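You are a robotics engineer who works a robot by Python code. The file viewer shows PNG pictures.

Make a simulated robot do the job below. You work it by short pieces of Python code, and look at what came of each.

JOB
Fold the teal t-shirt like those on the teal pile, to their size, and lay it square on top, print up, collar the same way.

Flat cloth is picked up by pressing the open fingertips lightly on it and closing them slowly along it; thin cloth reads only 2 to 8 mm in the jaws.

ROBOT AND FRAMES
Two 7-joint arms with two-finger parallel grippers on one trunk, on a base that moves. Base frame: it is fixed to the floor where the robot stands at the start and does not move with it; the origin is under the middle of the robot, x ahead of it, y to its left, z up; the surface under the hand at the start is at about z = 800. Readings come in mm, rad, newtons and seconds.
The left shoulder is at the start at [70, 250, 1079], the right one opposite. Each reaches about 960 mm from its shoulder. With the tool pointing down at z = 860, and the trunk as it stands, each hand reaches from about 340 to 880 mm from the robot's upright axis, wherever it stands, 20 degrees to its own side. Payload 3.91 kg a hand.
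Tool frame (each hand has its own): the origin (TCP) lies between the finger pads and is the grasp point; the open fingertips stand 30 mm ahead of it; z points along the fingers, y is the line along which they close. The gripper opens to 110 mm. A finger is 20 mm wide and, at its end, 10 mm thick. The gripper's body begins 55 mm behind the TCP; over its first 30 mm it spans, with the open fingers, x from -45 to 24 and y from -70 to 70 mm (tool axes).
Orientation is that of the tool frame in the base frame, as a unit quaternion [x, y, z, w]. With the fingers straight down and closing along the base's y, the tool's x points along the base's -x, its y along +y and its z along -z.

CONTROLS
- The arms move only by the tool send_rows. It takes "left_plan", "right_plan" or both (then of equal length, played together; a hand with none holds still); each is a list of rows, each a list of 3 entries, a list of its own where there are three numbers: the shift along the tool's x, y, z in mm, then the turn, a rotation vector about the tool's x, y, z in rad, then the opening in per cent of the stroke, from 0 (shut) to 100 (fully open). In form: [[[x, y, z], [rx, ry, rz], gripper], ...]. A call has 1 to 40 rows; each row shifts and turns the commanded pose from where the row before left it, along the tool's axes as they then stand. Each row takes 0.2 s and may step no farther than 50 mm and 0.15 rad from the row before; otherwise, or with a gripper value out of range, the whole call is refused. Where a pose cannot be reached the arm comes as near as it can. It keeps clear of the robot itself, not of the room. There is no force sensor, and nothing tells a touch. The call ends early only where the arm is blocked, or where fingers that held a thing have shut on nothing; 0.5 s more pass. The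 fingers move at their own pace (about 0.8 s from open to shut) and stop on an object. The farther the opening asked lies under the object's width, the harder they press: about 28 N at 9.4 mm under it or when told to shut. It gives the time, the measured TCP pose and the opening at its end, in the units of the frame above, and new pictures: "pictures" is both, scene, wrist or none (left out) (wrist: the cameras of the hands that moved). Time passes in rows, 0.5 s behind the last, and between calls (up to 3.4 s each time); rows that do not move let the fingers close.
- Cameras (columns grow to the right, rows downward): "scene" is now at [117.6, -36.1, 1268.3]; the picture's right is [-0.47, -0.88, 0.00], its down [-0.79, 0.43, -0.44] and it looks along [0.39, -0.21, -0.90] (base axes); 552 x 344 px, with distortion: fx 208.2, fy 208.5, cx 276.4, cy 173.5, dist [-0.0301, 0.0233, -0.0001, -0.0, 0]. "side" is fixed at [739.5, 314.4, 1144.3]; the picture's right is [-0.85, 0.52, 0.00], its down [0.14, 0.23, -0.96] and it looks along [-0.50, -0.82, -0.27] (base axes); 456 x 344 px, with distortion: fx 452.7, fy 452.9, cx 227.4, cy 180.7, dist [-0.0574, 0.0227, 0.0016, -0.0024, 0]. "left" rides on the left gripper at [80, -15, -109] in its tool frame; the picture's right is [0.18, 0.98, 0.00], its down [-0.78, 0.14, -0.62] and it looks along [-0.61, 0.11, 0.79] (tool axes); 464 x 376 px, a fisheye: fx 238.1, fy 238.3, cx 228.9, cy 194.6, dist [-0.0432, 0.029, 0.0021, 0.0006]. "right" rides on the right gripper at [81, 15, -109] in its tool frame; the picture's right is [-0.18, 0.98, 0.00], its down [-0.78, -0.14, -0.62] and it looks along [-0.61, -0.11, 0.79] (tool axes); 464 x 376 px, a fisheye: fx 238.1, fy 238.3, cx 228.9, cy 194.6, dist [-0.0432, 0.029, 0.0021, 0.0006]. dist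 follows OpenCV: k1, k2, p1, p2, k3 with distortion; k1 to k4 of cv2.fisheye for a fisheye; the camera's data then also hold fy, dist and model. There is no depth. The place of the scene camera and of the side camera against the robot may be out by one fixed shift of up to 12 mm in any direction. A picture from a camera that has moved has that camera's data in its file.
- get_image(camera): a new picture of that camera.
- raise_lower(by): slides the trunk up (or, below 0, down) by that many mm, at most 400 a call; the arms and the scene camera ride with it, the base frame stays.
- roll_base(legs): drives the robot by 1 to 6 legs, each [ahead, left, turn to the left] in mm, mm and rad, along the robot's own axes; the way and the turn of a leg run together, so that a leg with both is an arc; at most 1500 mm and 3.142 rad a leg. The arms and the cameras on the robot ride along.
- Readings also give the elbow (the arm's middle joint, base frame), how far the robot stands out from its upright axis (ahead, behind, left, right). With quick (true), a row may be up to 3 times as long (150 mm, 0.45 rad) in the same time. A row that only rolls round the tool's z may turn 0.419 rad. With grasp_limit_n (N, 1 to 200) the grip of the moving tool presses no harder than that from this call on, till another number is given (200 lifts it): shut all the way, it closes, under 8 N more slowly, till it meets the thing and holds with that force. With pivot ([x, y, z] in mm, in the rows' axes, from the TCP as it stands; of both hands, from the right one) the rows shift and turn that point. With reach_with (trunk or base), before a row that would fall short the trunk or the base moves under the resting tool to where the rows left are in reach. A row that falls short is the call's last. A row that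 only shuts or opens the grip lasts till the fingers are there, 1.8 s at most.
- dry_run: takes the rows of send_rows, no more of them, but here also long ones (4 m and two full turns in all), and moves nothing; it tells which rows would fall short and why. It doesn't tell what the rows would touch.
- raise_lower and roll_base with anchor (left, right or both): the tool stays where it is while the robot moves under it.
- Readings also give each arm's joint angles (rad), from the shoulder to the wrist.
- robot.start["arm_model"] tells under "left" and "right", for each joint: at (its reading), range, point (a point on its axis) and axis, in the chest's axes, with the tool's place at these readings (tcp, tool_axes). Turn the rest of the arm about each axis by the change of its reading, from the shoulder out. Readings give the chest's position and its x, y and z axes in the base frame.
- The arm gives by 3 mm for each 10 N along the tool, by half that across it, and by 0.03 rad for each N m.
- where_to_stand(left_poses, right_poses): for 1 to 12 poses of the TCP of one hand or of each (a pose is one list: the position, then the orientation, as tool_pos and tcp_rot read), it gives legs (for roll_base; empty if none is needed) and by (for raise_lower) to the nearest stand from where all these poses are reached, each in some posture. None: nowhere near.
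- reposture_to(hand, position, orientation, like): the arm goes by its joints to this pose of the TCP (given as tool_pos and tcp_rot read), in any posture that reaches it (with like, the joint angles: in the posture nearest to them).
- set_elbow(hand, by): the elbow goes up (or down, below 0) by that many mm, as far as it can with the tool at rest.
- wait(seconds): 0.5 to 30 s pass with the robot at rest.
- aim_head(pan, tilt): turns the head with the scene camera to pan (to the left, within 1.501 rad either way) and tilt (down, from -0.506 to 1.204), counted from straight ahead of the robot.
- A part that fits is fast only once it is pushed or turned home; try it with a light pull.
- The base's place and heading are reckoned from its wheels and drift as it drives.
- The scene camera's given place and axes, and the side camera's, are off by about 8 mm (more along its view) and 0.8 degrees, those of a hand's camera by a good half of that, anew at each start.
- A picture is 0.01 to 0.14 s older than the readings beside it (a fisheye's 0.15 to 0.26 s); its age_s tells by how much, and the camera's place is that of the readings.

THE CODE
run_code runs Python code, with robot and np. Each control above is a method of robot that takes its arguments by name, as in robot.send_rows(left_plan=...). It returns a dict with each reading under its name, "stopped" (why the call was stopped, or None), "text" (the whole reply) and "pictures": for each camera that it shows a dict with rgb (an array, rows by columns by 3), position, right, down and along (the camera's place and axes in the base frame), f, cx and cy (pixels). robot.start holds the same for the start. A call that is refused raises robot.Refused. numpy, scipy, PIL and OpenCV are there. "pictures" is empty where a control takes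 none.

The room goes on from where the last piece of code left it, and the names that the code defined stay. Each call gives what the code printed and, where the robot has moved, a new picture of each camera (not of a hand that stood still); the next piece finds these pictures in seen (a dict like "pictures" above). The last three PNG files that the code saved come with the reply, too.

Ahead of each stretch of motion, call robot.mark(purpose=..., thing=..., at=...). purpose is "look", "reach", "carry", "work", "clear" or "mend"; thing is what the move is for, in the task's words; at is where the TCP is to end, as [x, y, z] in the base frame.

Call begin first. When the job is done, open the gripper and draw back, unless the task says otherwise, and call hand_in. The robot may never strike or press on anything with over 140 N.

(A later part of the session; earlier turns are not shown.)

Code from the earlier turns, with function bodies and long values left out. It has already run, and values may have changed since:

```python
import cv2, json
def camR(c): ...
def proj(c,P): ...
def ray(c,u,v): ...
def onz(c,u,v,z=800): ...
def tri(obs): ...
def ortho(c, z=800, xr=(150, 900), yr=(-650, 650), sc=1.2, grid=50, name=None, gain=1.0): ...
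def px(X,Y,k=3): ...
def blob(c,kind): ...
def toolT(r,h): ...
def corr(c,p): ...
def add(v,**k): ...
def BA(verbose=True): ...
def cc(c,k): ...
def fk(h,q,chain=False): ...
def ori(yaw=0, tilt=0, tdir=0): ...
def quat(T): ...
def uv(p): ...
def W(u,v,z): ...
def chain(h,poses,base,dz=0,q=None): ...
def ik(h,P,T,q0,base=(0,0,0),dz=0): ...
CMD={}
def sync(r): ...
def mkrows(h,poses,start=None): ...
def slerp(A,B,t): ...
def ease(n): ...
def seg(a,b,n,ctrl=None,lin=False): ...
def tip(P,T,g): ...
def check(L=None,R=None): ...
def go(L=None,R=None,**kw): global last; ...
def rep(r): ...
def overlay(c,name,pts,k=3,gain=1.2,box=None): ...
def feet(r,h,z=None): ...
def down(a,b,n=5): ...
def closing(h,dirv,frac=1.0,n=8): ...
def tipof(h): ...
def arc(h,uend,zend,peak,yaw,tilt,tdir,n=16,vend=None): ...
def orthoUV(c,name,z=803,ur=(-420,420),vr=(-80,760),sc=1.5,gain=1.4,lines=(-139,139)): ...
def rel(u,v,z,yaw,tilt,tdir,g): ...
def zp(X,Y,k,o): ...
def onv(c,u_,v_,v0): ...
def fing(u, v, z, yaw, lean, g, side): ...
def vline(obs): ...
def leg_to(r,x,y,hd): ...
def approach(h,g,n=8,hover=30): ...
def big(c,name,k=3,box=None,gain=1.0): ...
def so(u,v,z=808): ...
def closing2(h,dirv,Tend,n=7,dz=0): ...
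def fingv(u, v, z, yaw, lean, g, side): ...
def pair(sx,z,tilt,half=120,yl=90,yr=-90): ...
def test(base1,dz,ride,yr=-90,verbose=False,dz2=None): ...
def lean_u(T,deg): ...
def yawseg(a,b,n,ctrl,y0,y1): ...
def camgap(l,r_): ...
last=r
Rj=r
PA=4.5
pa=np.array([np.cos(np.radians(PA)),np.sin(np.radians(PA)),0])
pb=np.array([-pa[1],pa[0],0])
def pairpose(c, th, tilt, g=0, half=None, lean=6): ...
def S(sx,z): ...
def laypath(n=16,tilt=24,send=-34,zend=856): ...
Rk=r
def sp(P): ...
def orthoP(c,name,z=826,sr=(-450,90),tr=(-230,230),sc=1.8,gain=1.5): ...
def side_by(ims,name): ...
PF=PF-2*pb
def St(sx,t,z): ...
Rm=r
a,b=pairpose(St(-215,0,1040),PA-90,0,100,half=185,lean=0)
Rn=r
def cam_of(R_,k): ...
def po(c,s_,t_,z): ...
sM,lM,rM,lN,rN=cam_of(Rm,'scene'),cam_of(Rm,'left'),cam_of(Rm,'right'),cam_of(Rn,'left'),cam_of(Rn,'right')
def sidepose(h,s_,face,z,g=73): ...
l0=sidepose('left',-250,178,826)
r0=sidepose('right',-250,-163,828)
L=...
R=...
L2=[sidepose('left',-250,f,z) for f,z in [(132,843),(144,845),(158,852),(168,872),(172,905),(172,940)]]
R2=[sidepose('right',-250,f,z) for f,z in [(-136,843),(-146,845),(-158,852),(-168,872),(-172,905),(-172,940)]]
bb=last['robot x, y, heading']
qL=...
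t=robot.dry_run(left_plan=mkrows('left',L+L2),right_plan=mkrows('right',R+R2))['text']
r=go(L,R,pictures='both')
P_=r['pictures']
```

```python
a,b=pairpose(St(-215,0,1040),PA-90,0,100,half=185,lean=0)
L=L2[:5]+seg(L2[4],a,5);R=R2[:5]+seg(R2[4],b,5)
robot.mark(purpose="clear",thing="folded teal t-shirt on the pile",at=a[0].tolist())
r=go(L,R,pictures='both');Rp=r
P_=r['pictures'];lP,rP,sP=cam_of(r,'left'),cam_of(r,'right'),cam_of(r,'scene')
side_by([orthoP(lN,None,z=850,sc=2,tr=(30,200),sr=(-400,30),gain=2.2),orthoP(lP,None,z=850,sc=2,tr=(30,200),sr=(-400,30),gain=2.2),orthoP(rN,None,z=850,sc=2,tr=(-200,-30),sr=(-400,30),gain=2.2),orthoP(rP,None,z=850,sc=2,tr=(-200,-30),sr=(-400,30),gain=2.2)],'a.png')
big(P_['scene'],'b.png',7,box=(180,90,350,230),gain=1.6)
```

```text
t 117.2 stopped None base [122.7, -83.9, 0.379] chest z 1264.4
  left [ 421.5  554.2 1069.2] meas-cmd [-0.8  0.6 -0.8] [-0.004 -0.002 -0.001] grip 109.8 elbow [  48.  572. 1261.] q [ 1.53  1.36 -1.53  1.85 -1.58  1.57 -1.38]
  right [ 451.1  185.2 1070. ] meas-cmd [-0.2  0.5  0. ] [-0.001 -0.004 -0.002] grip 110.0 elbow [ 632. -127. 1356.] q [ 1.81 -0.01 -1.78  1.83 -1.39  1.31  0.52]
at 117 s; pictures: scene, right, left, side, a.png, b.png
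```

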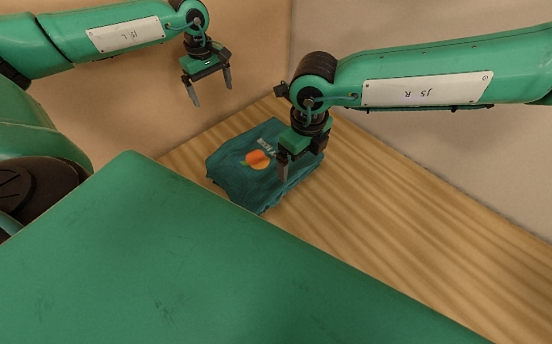

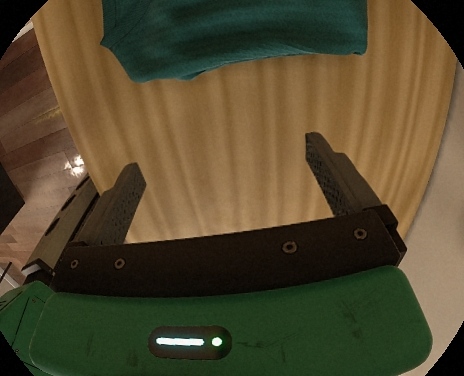

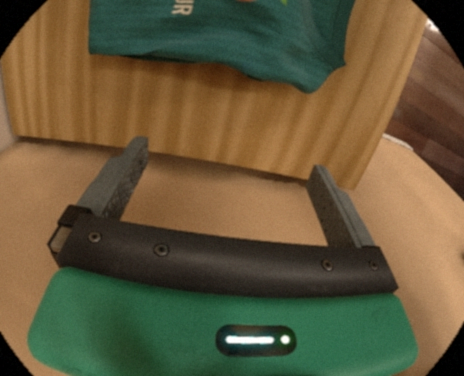

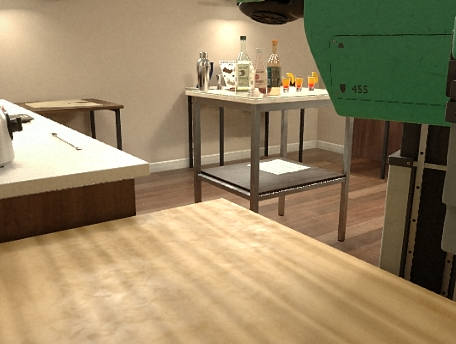

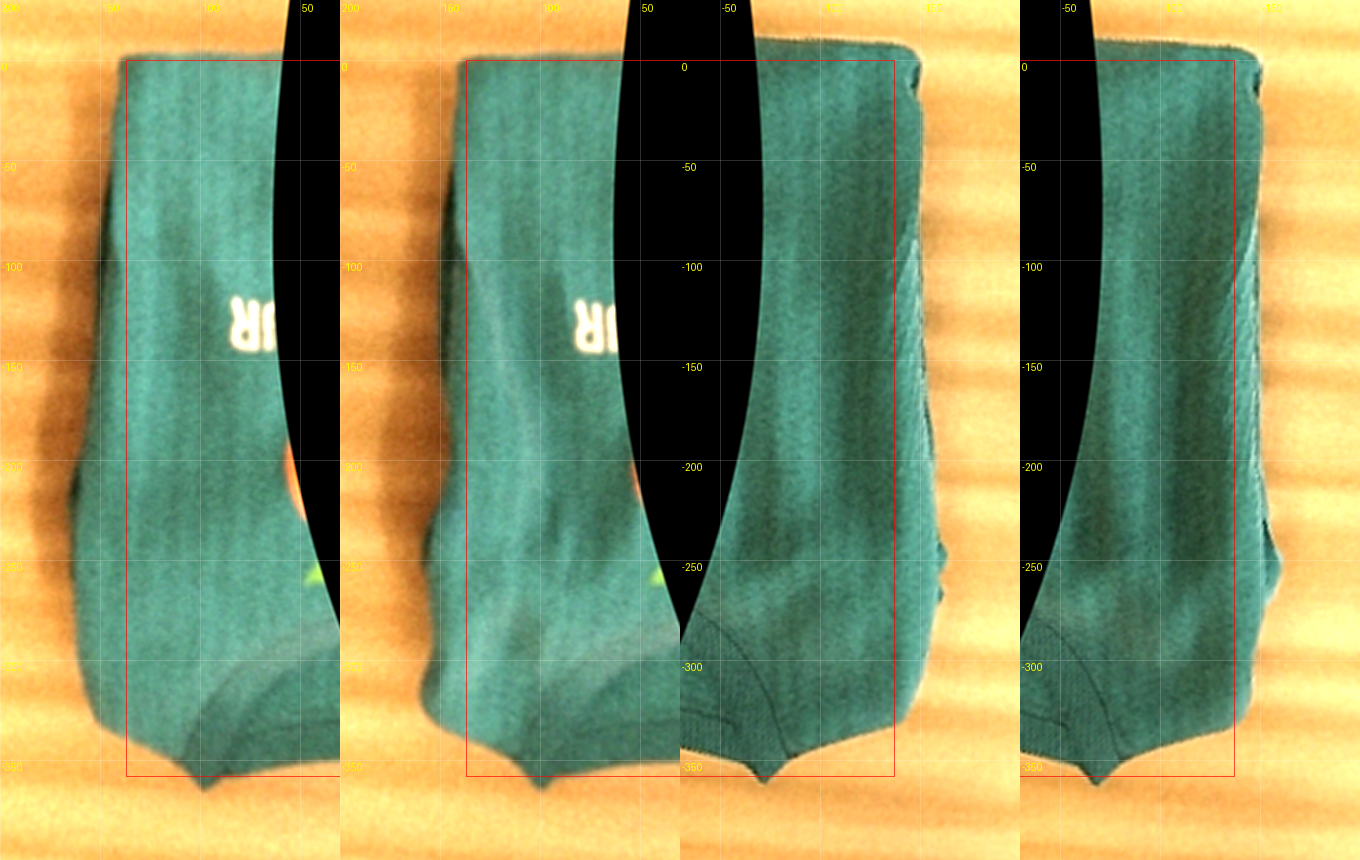

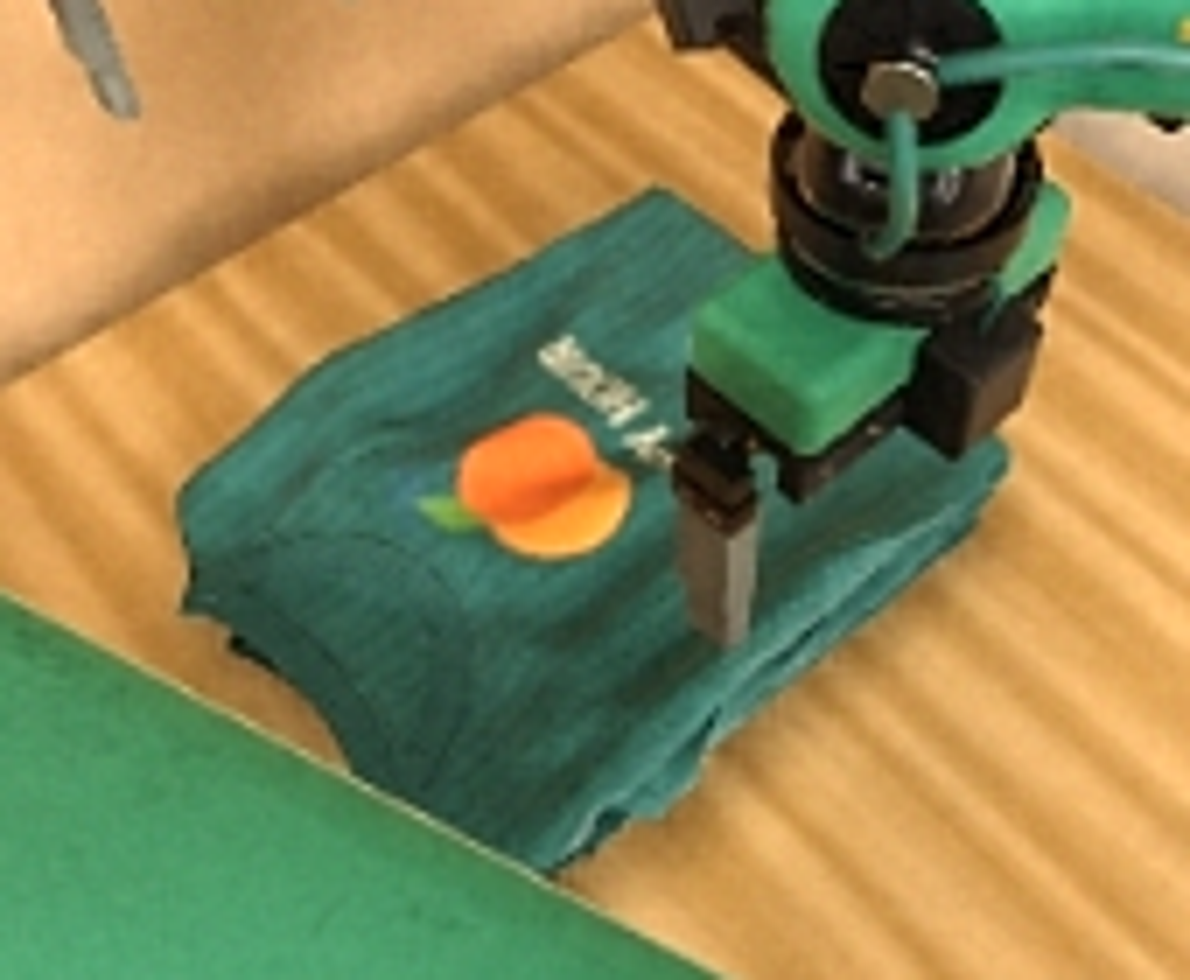

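```python
def teal(im):
    im=im.astype(float);return (im[...,1]>im[...,0]*1.08)&(im[...,2]>im[...,0]*0.95)
def edges(c,z,side,sr=(-380,10),tr=(-220,220)):
    ss=np.arange(sr[1],sr[0],-20.);tt=np.arange(tr[0],tr[1],0.5);out=[]
    for s_ in ss:
        P=PF+s_*pa+tt[:,None]*pb+np.array([0,0,z]);m=proj(c,P).astype(np.float32)
        row=cv2.remap(cv2.GaussianBlur(c['rgb'],(3,3),0),m[None,:,0],m[None,:,1],cv2.INTER_LINEAR)
        k=np.where(teal(row)[0])[0];out.append(np.nan if len(k)==0 else tt[k.max() if side>0 else k.min()])
    return ss,np.array(out)
ss,eL=edges(lP,850,1);_,eR=edges(rP,850,-1);_,eS=edges(sP,850,1);_,eS0=edges(sM,850,1);_,eL0=edges(lN,850,1);_,eR0=edges(rN,850,-1)
lK,rK=cam_of(Rk,'left'),cam_of(Rk,'right');_,pL=edges(lK,822,1);_,pR=edges(rK,822,-1)
print('  s   left  right width | before | scene-left now/before | pile L R width')
for i in range(len(ss)): print(int(ss[i]),eL[i],eR[i],eL[i]-eR[i]-12,'|',eL0[i]-eR0[i]-12,'|',eS[i],eS0[i],'|',pL[i],pR[i],pL[i]-pR[i]-13)
for nme,obs in [('leaf tip',[(sP,*zp(416,503,7,(180,90))),(lP,286,5)])]:
    Xp,e=tri(obs);print(nme,sp(Xp),round(Xp[2],1),e)
```

```text
s   left  right width | before | scene-left now/before | pile L R width
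10 nan nan nan | nan | 47.5 nan | nan -150.0 nan
-10 137.5 -149.0 274.5 | 273.5 | 136.0 137.5 | 128.5 -150.5 266.0
-30 140.5 -149.5 278.0 | 279.0 | 138.0 138.0 | 130.5 -149.5 267.0
-50 142.0 -148.5 278.5 | 279.5 | 140.0 140.5 | 131.0 -148.5 266.5
-70 143.5 -146.5 278.0 | 281.0 | 144.5 146.0 | 130.5 -149.5 267.0
-90 142.5 -147.5 278.0 | 282.0 | 145.5 146.0 | 129.0 -149.0 265.0
-110 140.5 -148.0 276.5 | 283.5 | 146.5 147.5 | 129.5 -149.5 266.0
-130 141.5 -148.0 277.5 | 286.0 | 149.5 149.5 | 130.5 -150.0 267.5
-150 143.0 -148.0 279.0 | 288.5 | 152.5 151.0 | 131.5 -151.5 270.0
-170 143.5 -148.5 280.0 | 292.5 | 156.5 154.0 | 132.0 -154.0 273.0
-190 142.0 -148.5 278.5 | 297.5 | 159.0 157.0 | 134.5 -154.5 276.0
-210 144.5 -150.5 283.0 | 303.5 | 162.5 160.0 | 136.0 -154.5 277.5
-230 152.5 -153.0 293.5 | 306.0 | 164.0 162.5 | 136.5 -155.0 278.5
-250 154.5 -159.5 302.0 | 311.5 | 161.5 163.0 | 137.0 -155.5 279.5
-270 152.0 -153.5 293.5 | 306.5 | 156.5 159.0 | 136.5 -155.5 279.0
-290 150.5 -147.5 286.0 | 300.5 | 152.5 153.0 | 137.5 -155.0 279.5
-310 153.5 -144.5 286.0 | 292.0 | 150.5 146.5 | 127.0 -148.0 262.0
-330 149.5 -137.5 275.0 | 272.5 | 145.0 138.5 | 128.5 -89.0 204.5
-350 109.5 -79.0 176.5 | 177.0 | 109.0 112.5 | nan 11.5 nan
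-370 nan nan nan | nan | -56.0 -53.0 | 219.5 -104.5 311.0
leaf tip [-257.7   48. ] 867.0 [array([-0.4,  0.1]), array([-0.9, -0.8])]
at 117 s; pictures: none, as the robot has not moved
```

```python
sl,sr_=-281,-250
l0=sidepose('left',sl,172,828,50);r0=sidepose('right',sr_,-166,824,16)
L=seg(CMD['left'],l0,8,ctrl=l0[0]+np.array([0,0,120]));R=seg(CMD['right'],r0,8,ctrl=r0[0]+np.array([0,0,120]))
L+=[sidepose('left',sl,f,z,50) for f,z in [(163,828),(153,830),(145,835),(137,839),(129,840),(123,840),(122,840),(130,839),(143,837),(157,836),(168,845),(173,872),(174,905)]]
R+=[sidepose('right',sr_,f,z,16) for f,z in [(-158,824),(-150,826),(-144,831),(-138,836),(-131,839),(-126,840),(-125,840),(-132,839),(-144,837),(-157,836),(-168,845),(-173,872),(-174,905)]]
a,b=pairpose(St(-215,0,1040),PA-90,0,100,half=185,lean=0)
L2=seg(L[-1],a,5,lin=False);R2=seg(R[-1],b,5,lin=False)
t=robot.dry_run(left_plan=mkrows('left',L+L2),right_plan=mkrows('right',R+R2))['text'];print(t)
assert 'every row' in t
robot.mark(purpose="work",thing="hem corners of the folded teal t-shirt, tucked in",at=L[14][0].tolist())
r=go(L[:15],R[:15],pictures='none')
robot.mark(purpose="clear",thing="folded teal t-shirt on the pile",at=a[0].tolist())
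r=go(L[15:]+L2,R[15:]+R2,pictures='both');Rq=r
lQ,rQ,sQ=cam_of(r,'left'),cam_of(r,'right'),cam_of(r,'scene')
ss,eL=edges(lQ,850,1);_,eR=edges(rQ,850,-1);_,eS=edges(sQ,850,1)
for i in range(len(ss)): print(int(ss[i]),eL[i],eR[i],eL[i]-eR[i]-12,'|',eS[i])
side_by([orthoP(lQ,None,z=850,sc=2,tr=(30,200),sr=(-400,30),gain=2.2),orthoP(rQ,None,z=850,sc=2,tr=(-200,-30),sr=(-400,30),gain=2.2)],'a.png')
big(r['pictures']['scene'],'b.png',7,box=(180,90,350,230),gain=1.6)
```

```text
every row is in reach
t 120.7 stopped None base [122.7, -83.9, 0.379] chest z 1264.9
  left [360.4 495.5 870.2] meas-cmd [-0.3 -0.1  0.2] [-0.002  0.004 -0.004] grip 54.8 elbow [  37.  570. 1231.] q [ 1.25  1.38 -1.78  1.97 -1.86  1.12 -1.2 ]
  right [412.1 232.2 869.8] meas-cmd [-0.4  0.4 -0.2] [-0.001 -0.001 -0.002] grip 17.5 elbow [ 593.  -46. 1229.] q [ 1.5  -0.24 -2.05  1.57 -1.65  1.11  0.57]
t 123.6 stopped None base [122.7, -83.9, 0.379] chest z 1264.5
  left [ 421.3  554.8 1070. ] meas-cmd [-1.   1.2  0. ] [-0.006  0.003 -0.001] grip 110.0 elbow [  49.  573. 1265.] q [ 1.57  1.36 -1.58  1.85 -1.57  1.57 -1.38]
  right [ 450.7  185.9 1070.2] meas-cmd [-0.6  1.2  0.2] [-0.001 -0.001 -0.002] grip 110.0 elbow [ 632. -126. 1355.] q [ 1.81 -0.01 -1.78  1.83 -1.39  1.31  0.52]
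10 nan nan nan | 16.0
-10 137.5 -149.5 275.0 | 136.0
-30 140.5 -149.5 278.0 | 137.5
-50 142.5 -148.5 279.0 | 140.5
-70 145.5 -146.5 280.0 | 144.0
-90 144.5 -146.0 278.5 | 145.0
-110 142.5 -146.5 277.0 | 146.5
-130 144.5 -146.5 279.0 | 150.5
-150 145.5 -146.0 279.5 | 152.5
-170 146.0 -146.0 280.0 | 155.0
-190 145.0 -146.5 279.5 | 156.5
-210 145.0 -146.5 279.5 | 159.0
-230 147.0 -144.5 279.5 | 163.0
-250 143.0 -148.5 279.5 | 161.5
-270 145.0 -145.0 278.0 | 158.5
-290 146.5 -141.5 276.0 | 154.5
-310 150.5 -139.0 277.5 | 151.0
-330 151.0 -130.5 269.5 | 146.5
-350 113.0 -74.5 175.5 | 107.5
-370 nan nan nan | -60.0
at 124 s; pictures: scene, side, a.png, b.png
```

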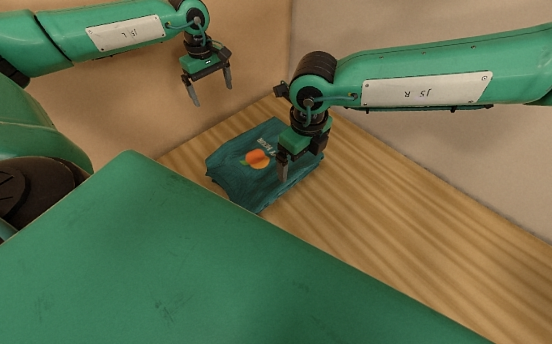

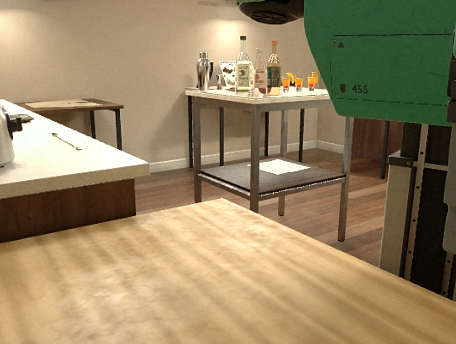

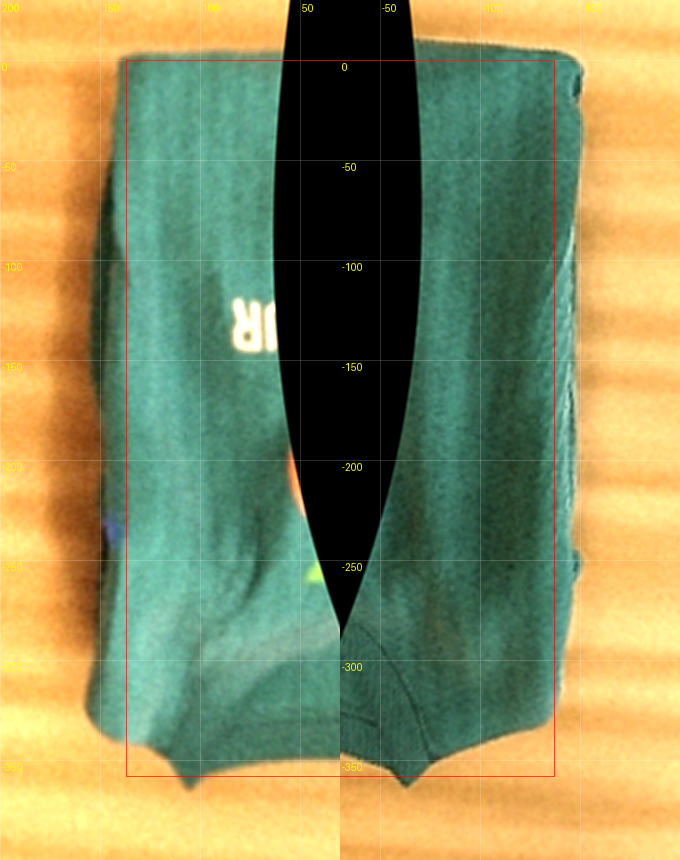

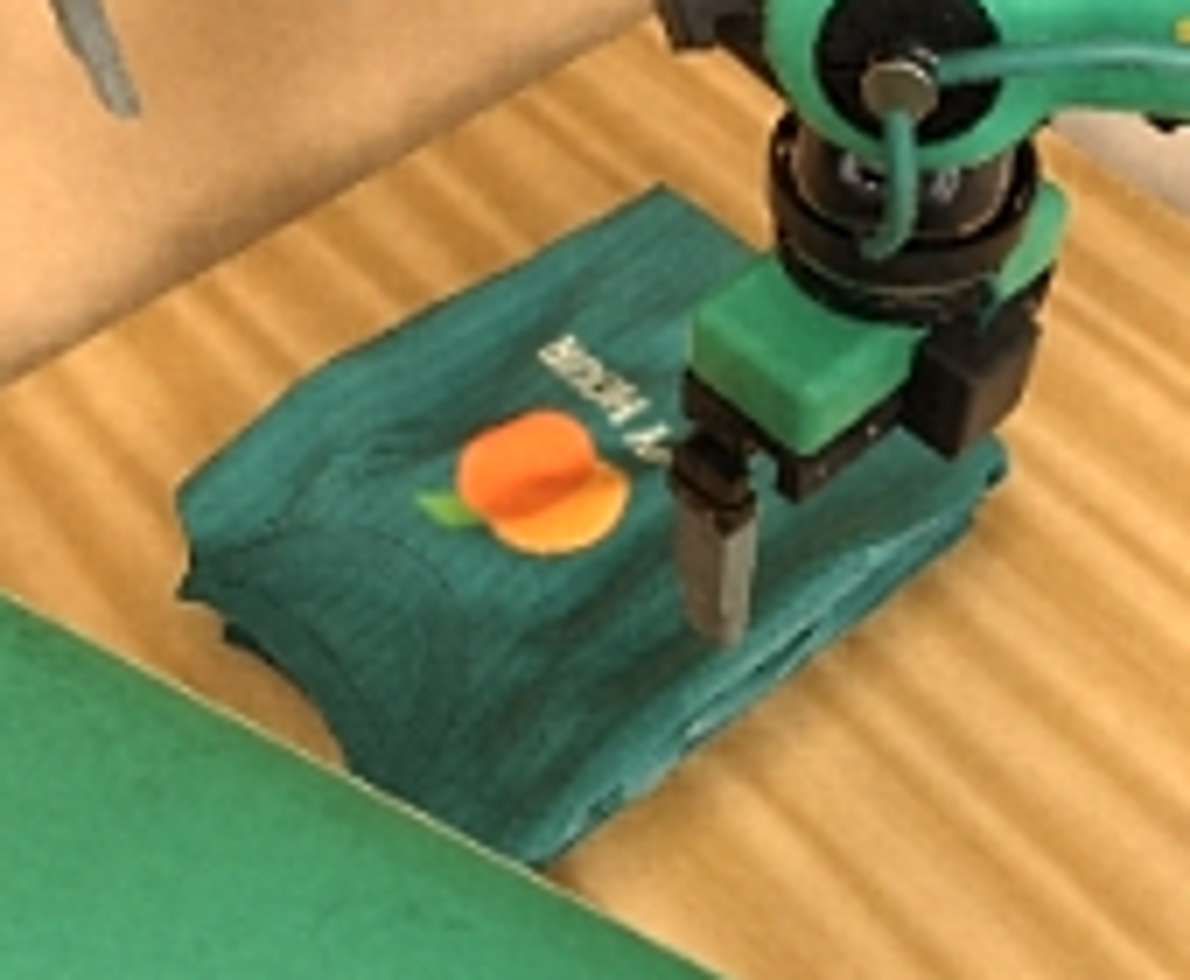

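```python
sJ=cam_of(Rj,'scene');fin=cc(robot.get_image(camera='scene')['pictures']['scene'],'scene')
side_by([orthoP(sJ,None,z=812,sc=1.6,gain=1.7),orthoP(fin,None,z=812,sc=1.6,gain=1.7)],'a.png')
for nme,obs in [('collar tip L',[(sQ,*zp(177,597,7,(180,90))),(lQ,*po(lQ,-366,105,850))]),('fold corner L',[(sQ,*zp(662,185,7,(180,90))),(lQ,*po(lQ,2,140,850))]),('leaf',[(sQ,*zp(416,498,7,(180,90))),(lQ,*po(lQ,-260,53,850))])]:
    Xp,e=tri(obs);print(nme,sp(Xp),round(Xp[2],1),e)
```

```text
collar tip L [-369.8  104. ] 840.4 [array([-0.3, -0. ]), array([-0.5, -0.7])]
fold corner L [  2.4 139.8] 850.8 [array([-0.1,  0.1]), array([-0.5, -0. ])]
leaf [-255.3   53.9] 862.9 [array([-0.8,  0.1]), array([-1.6, -1.5])]
at 124 s; pictures: a.png
```

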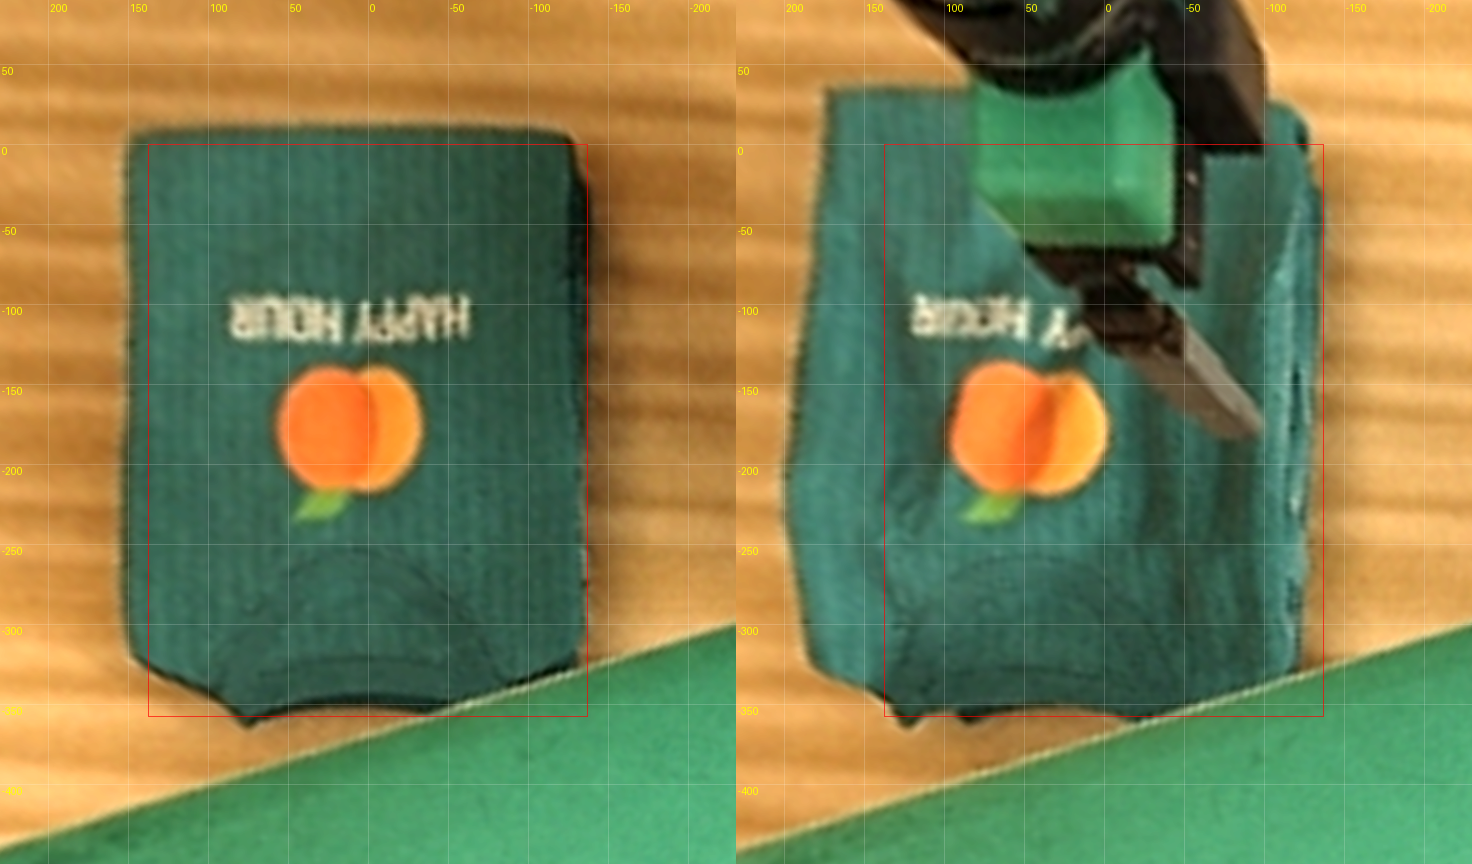

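Request:
hand_in()

```text
Handed in.
```

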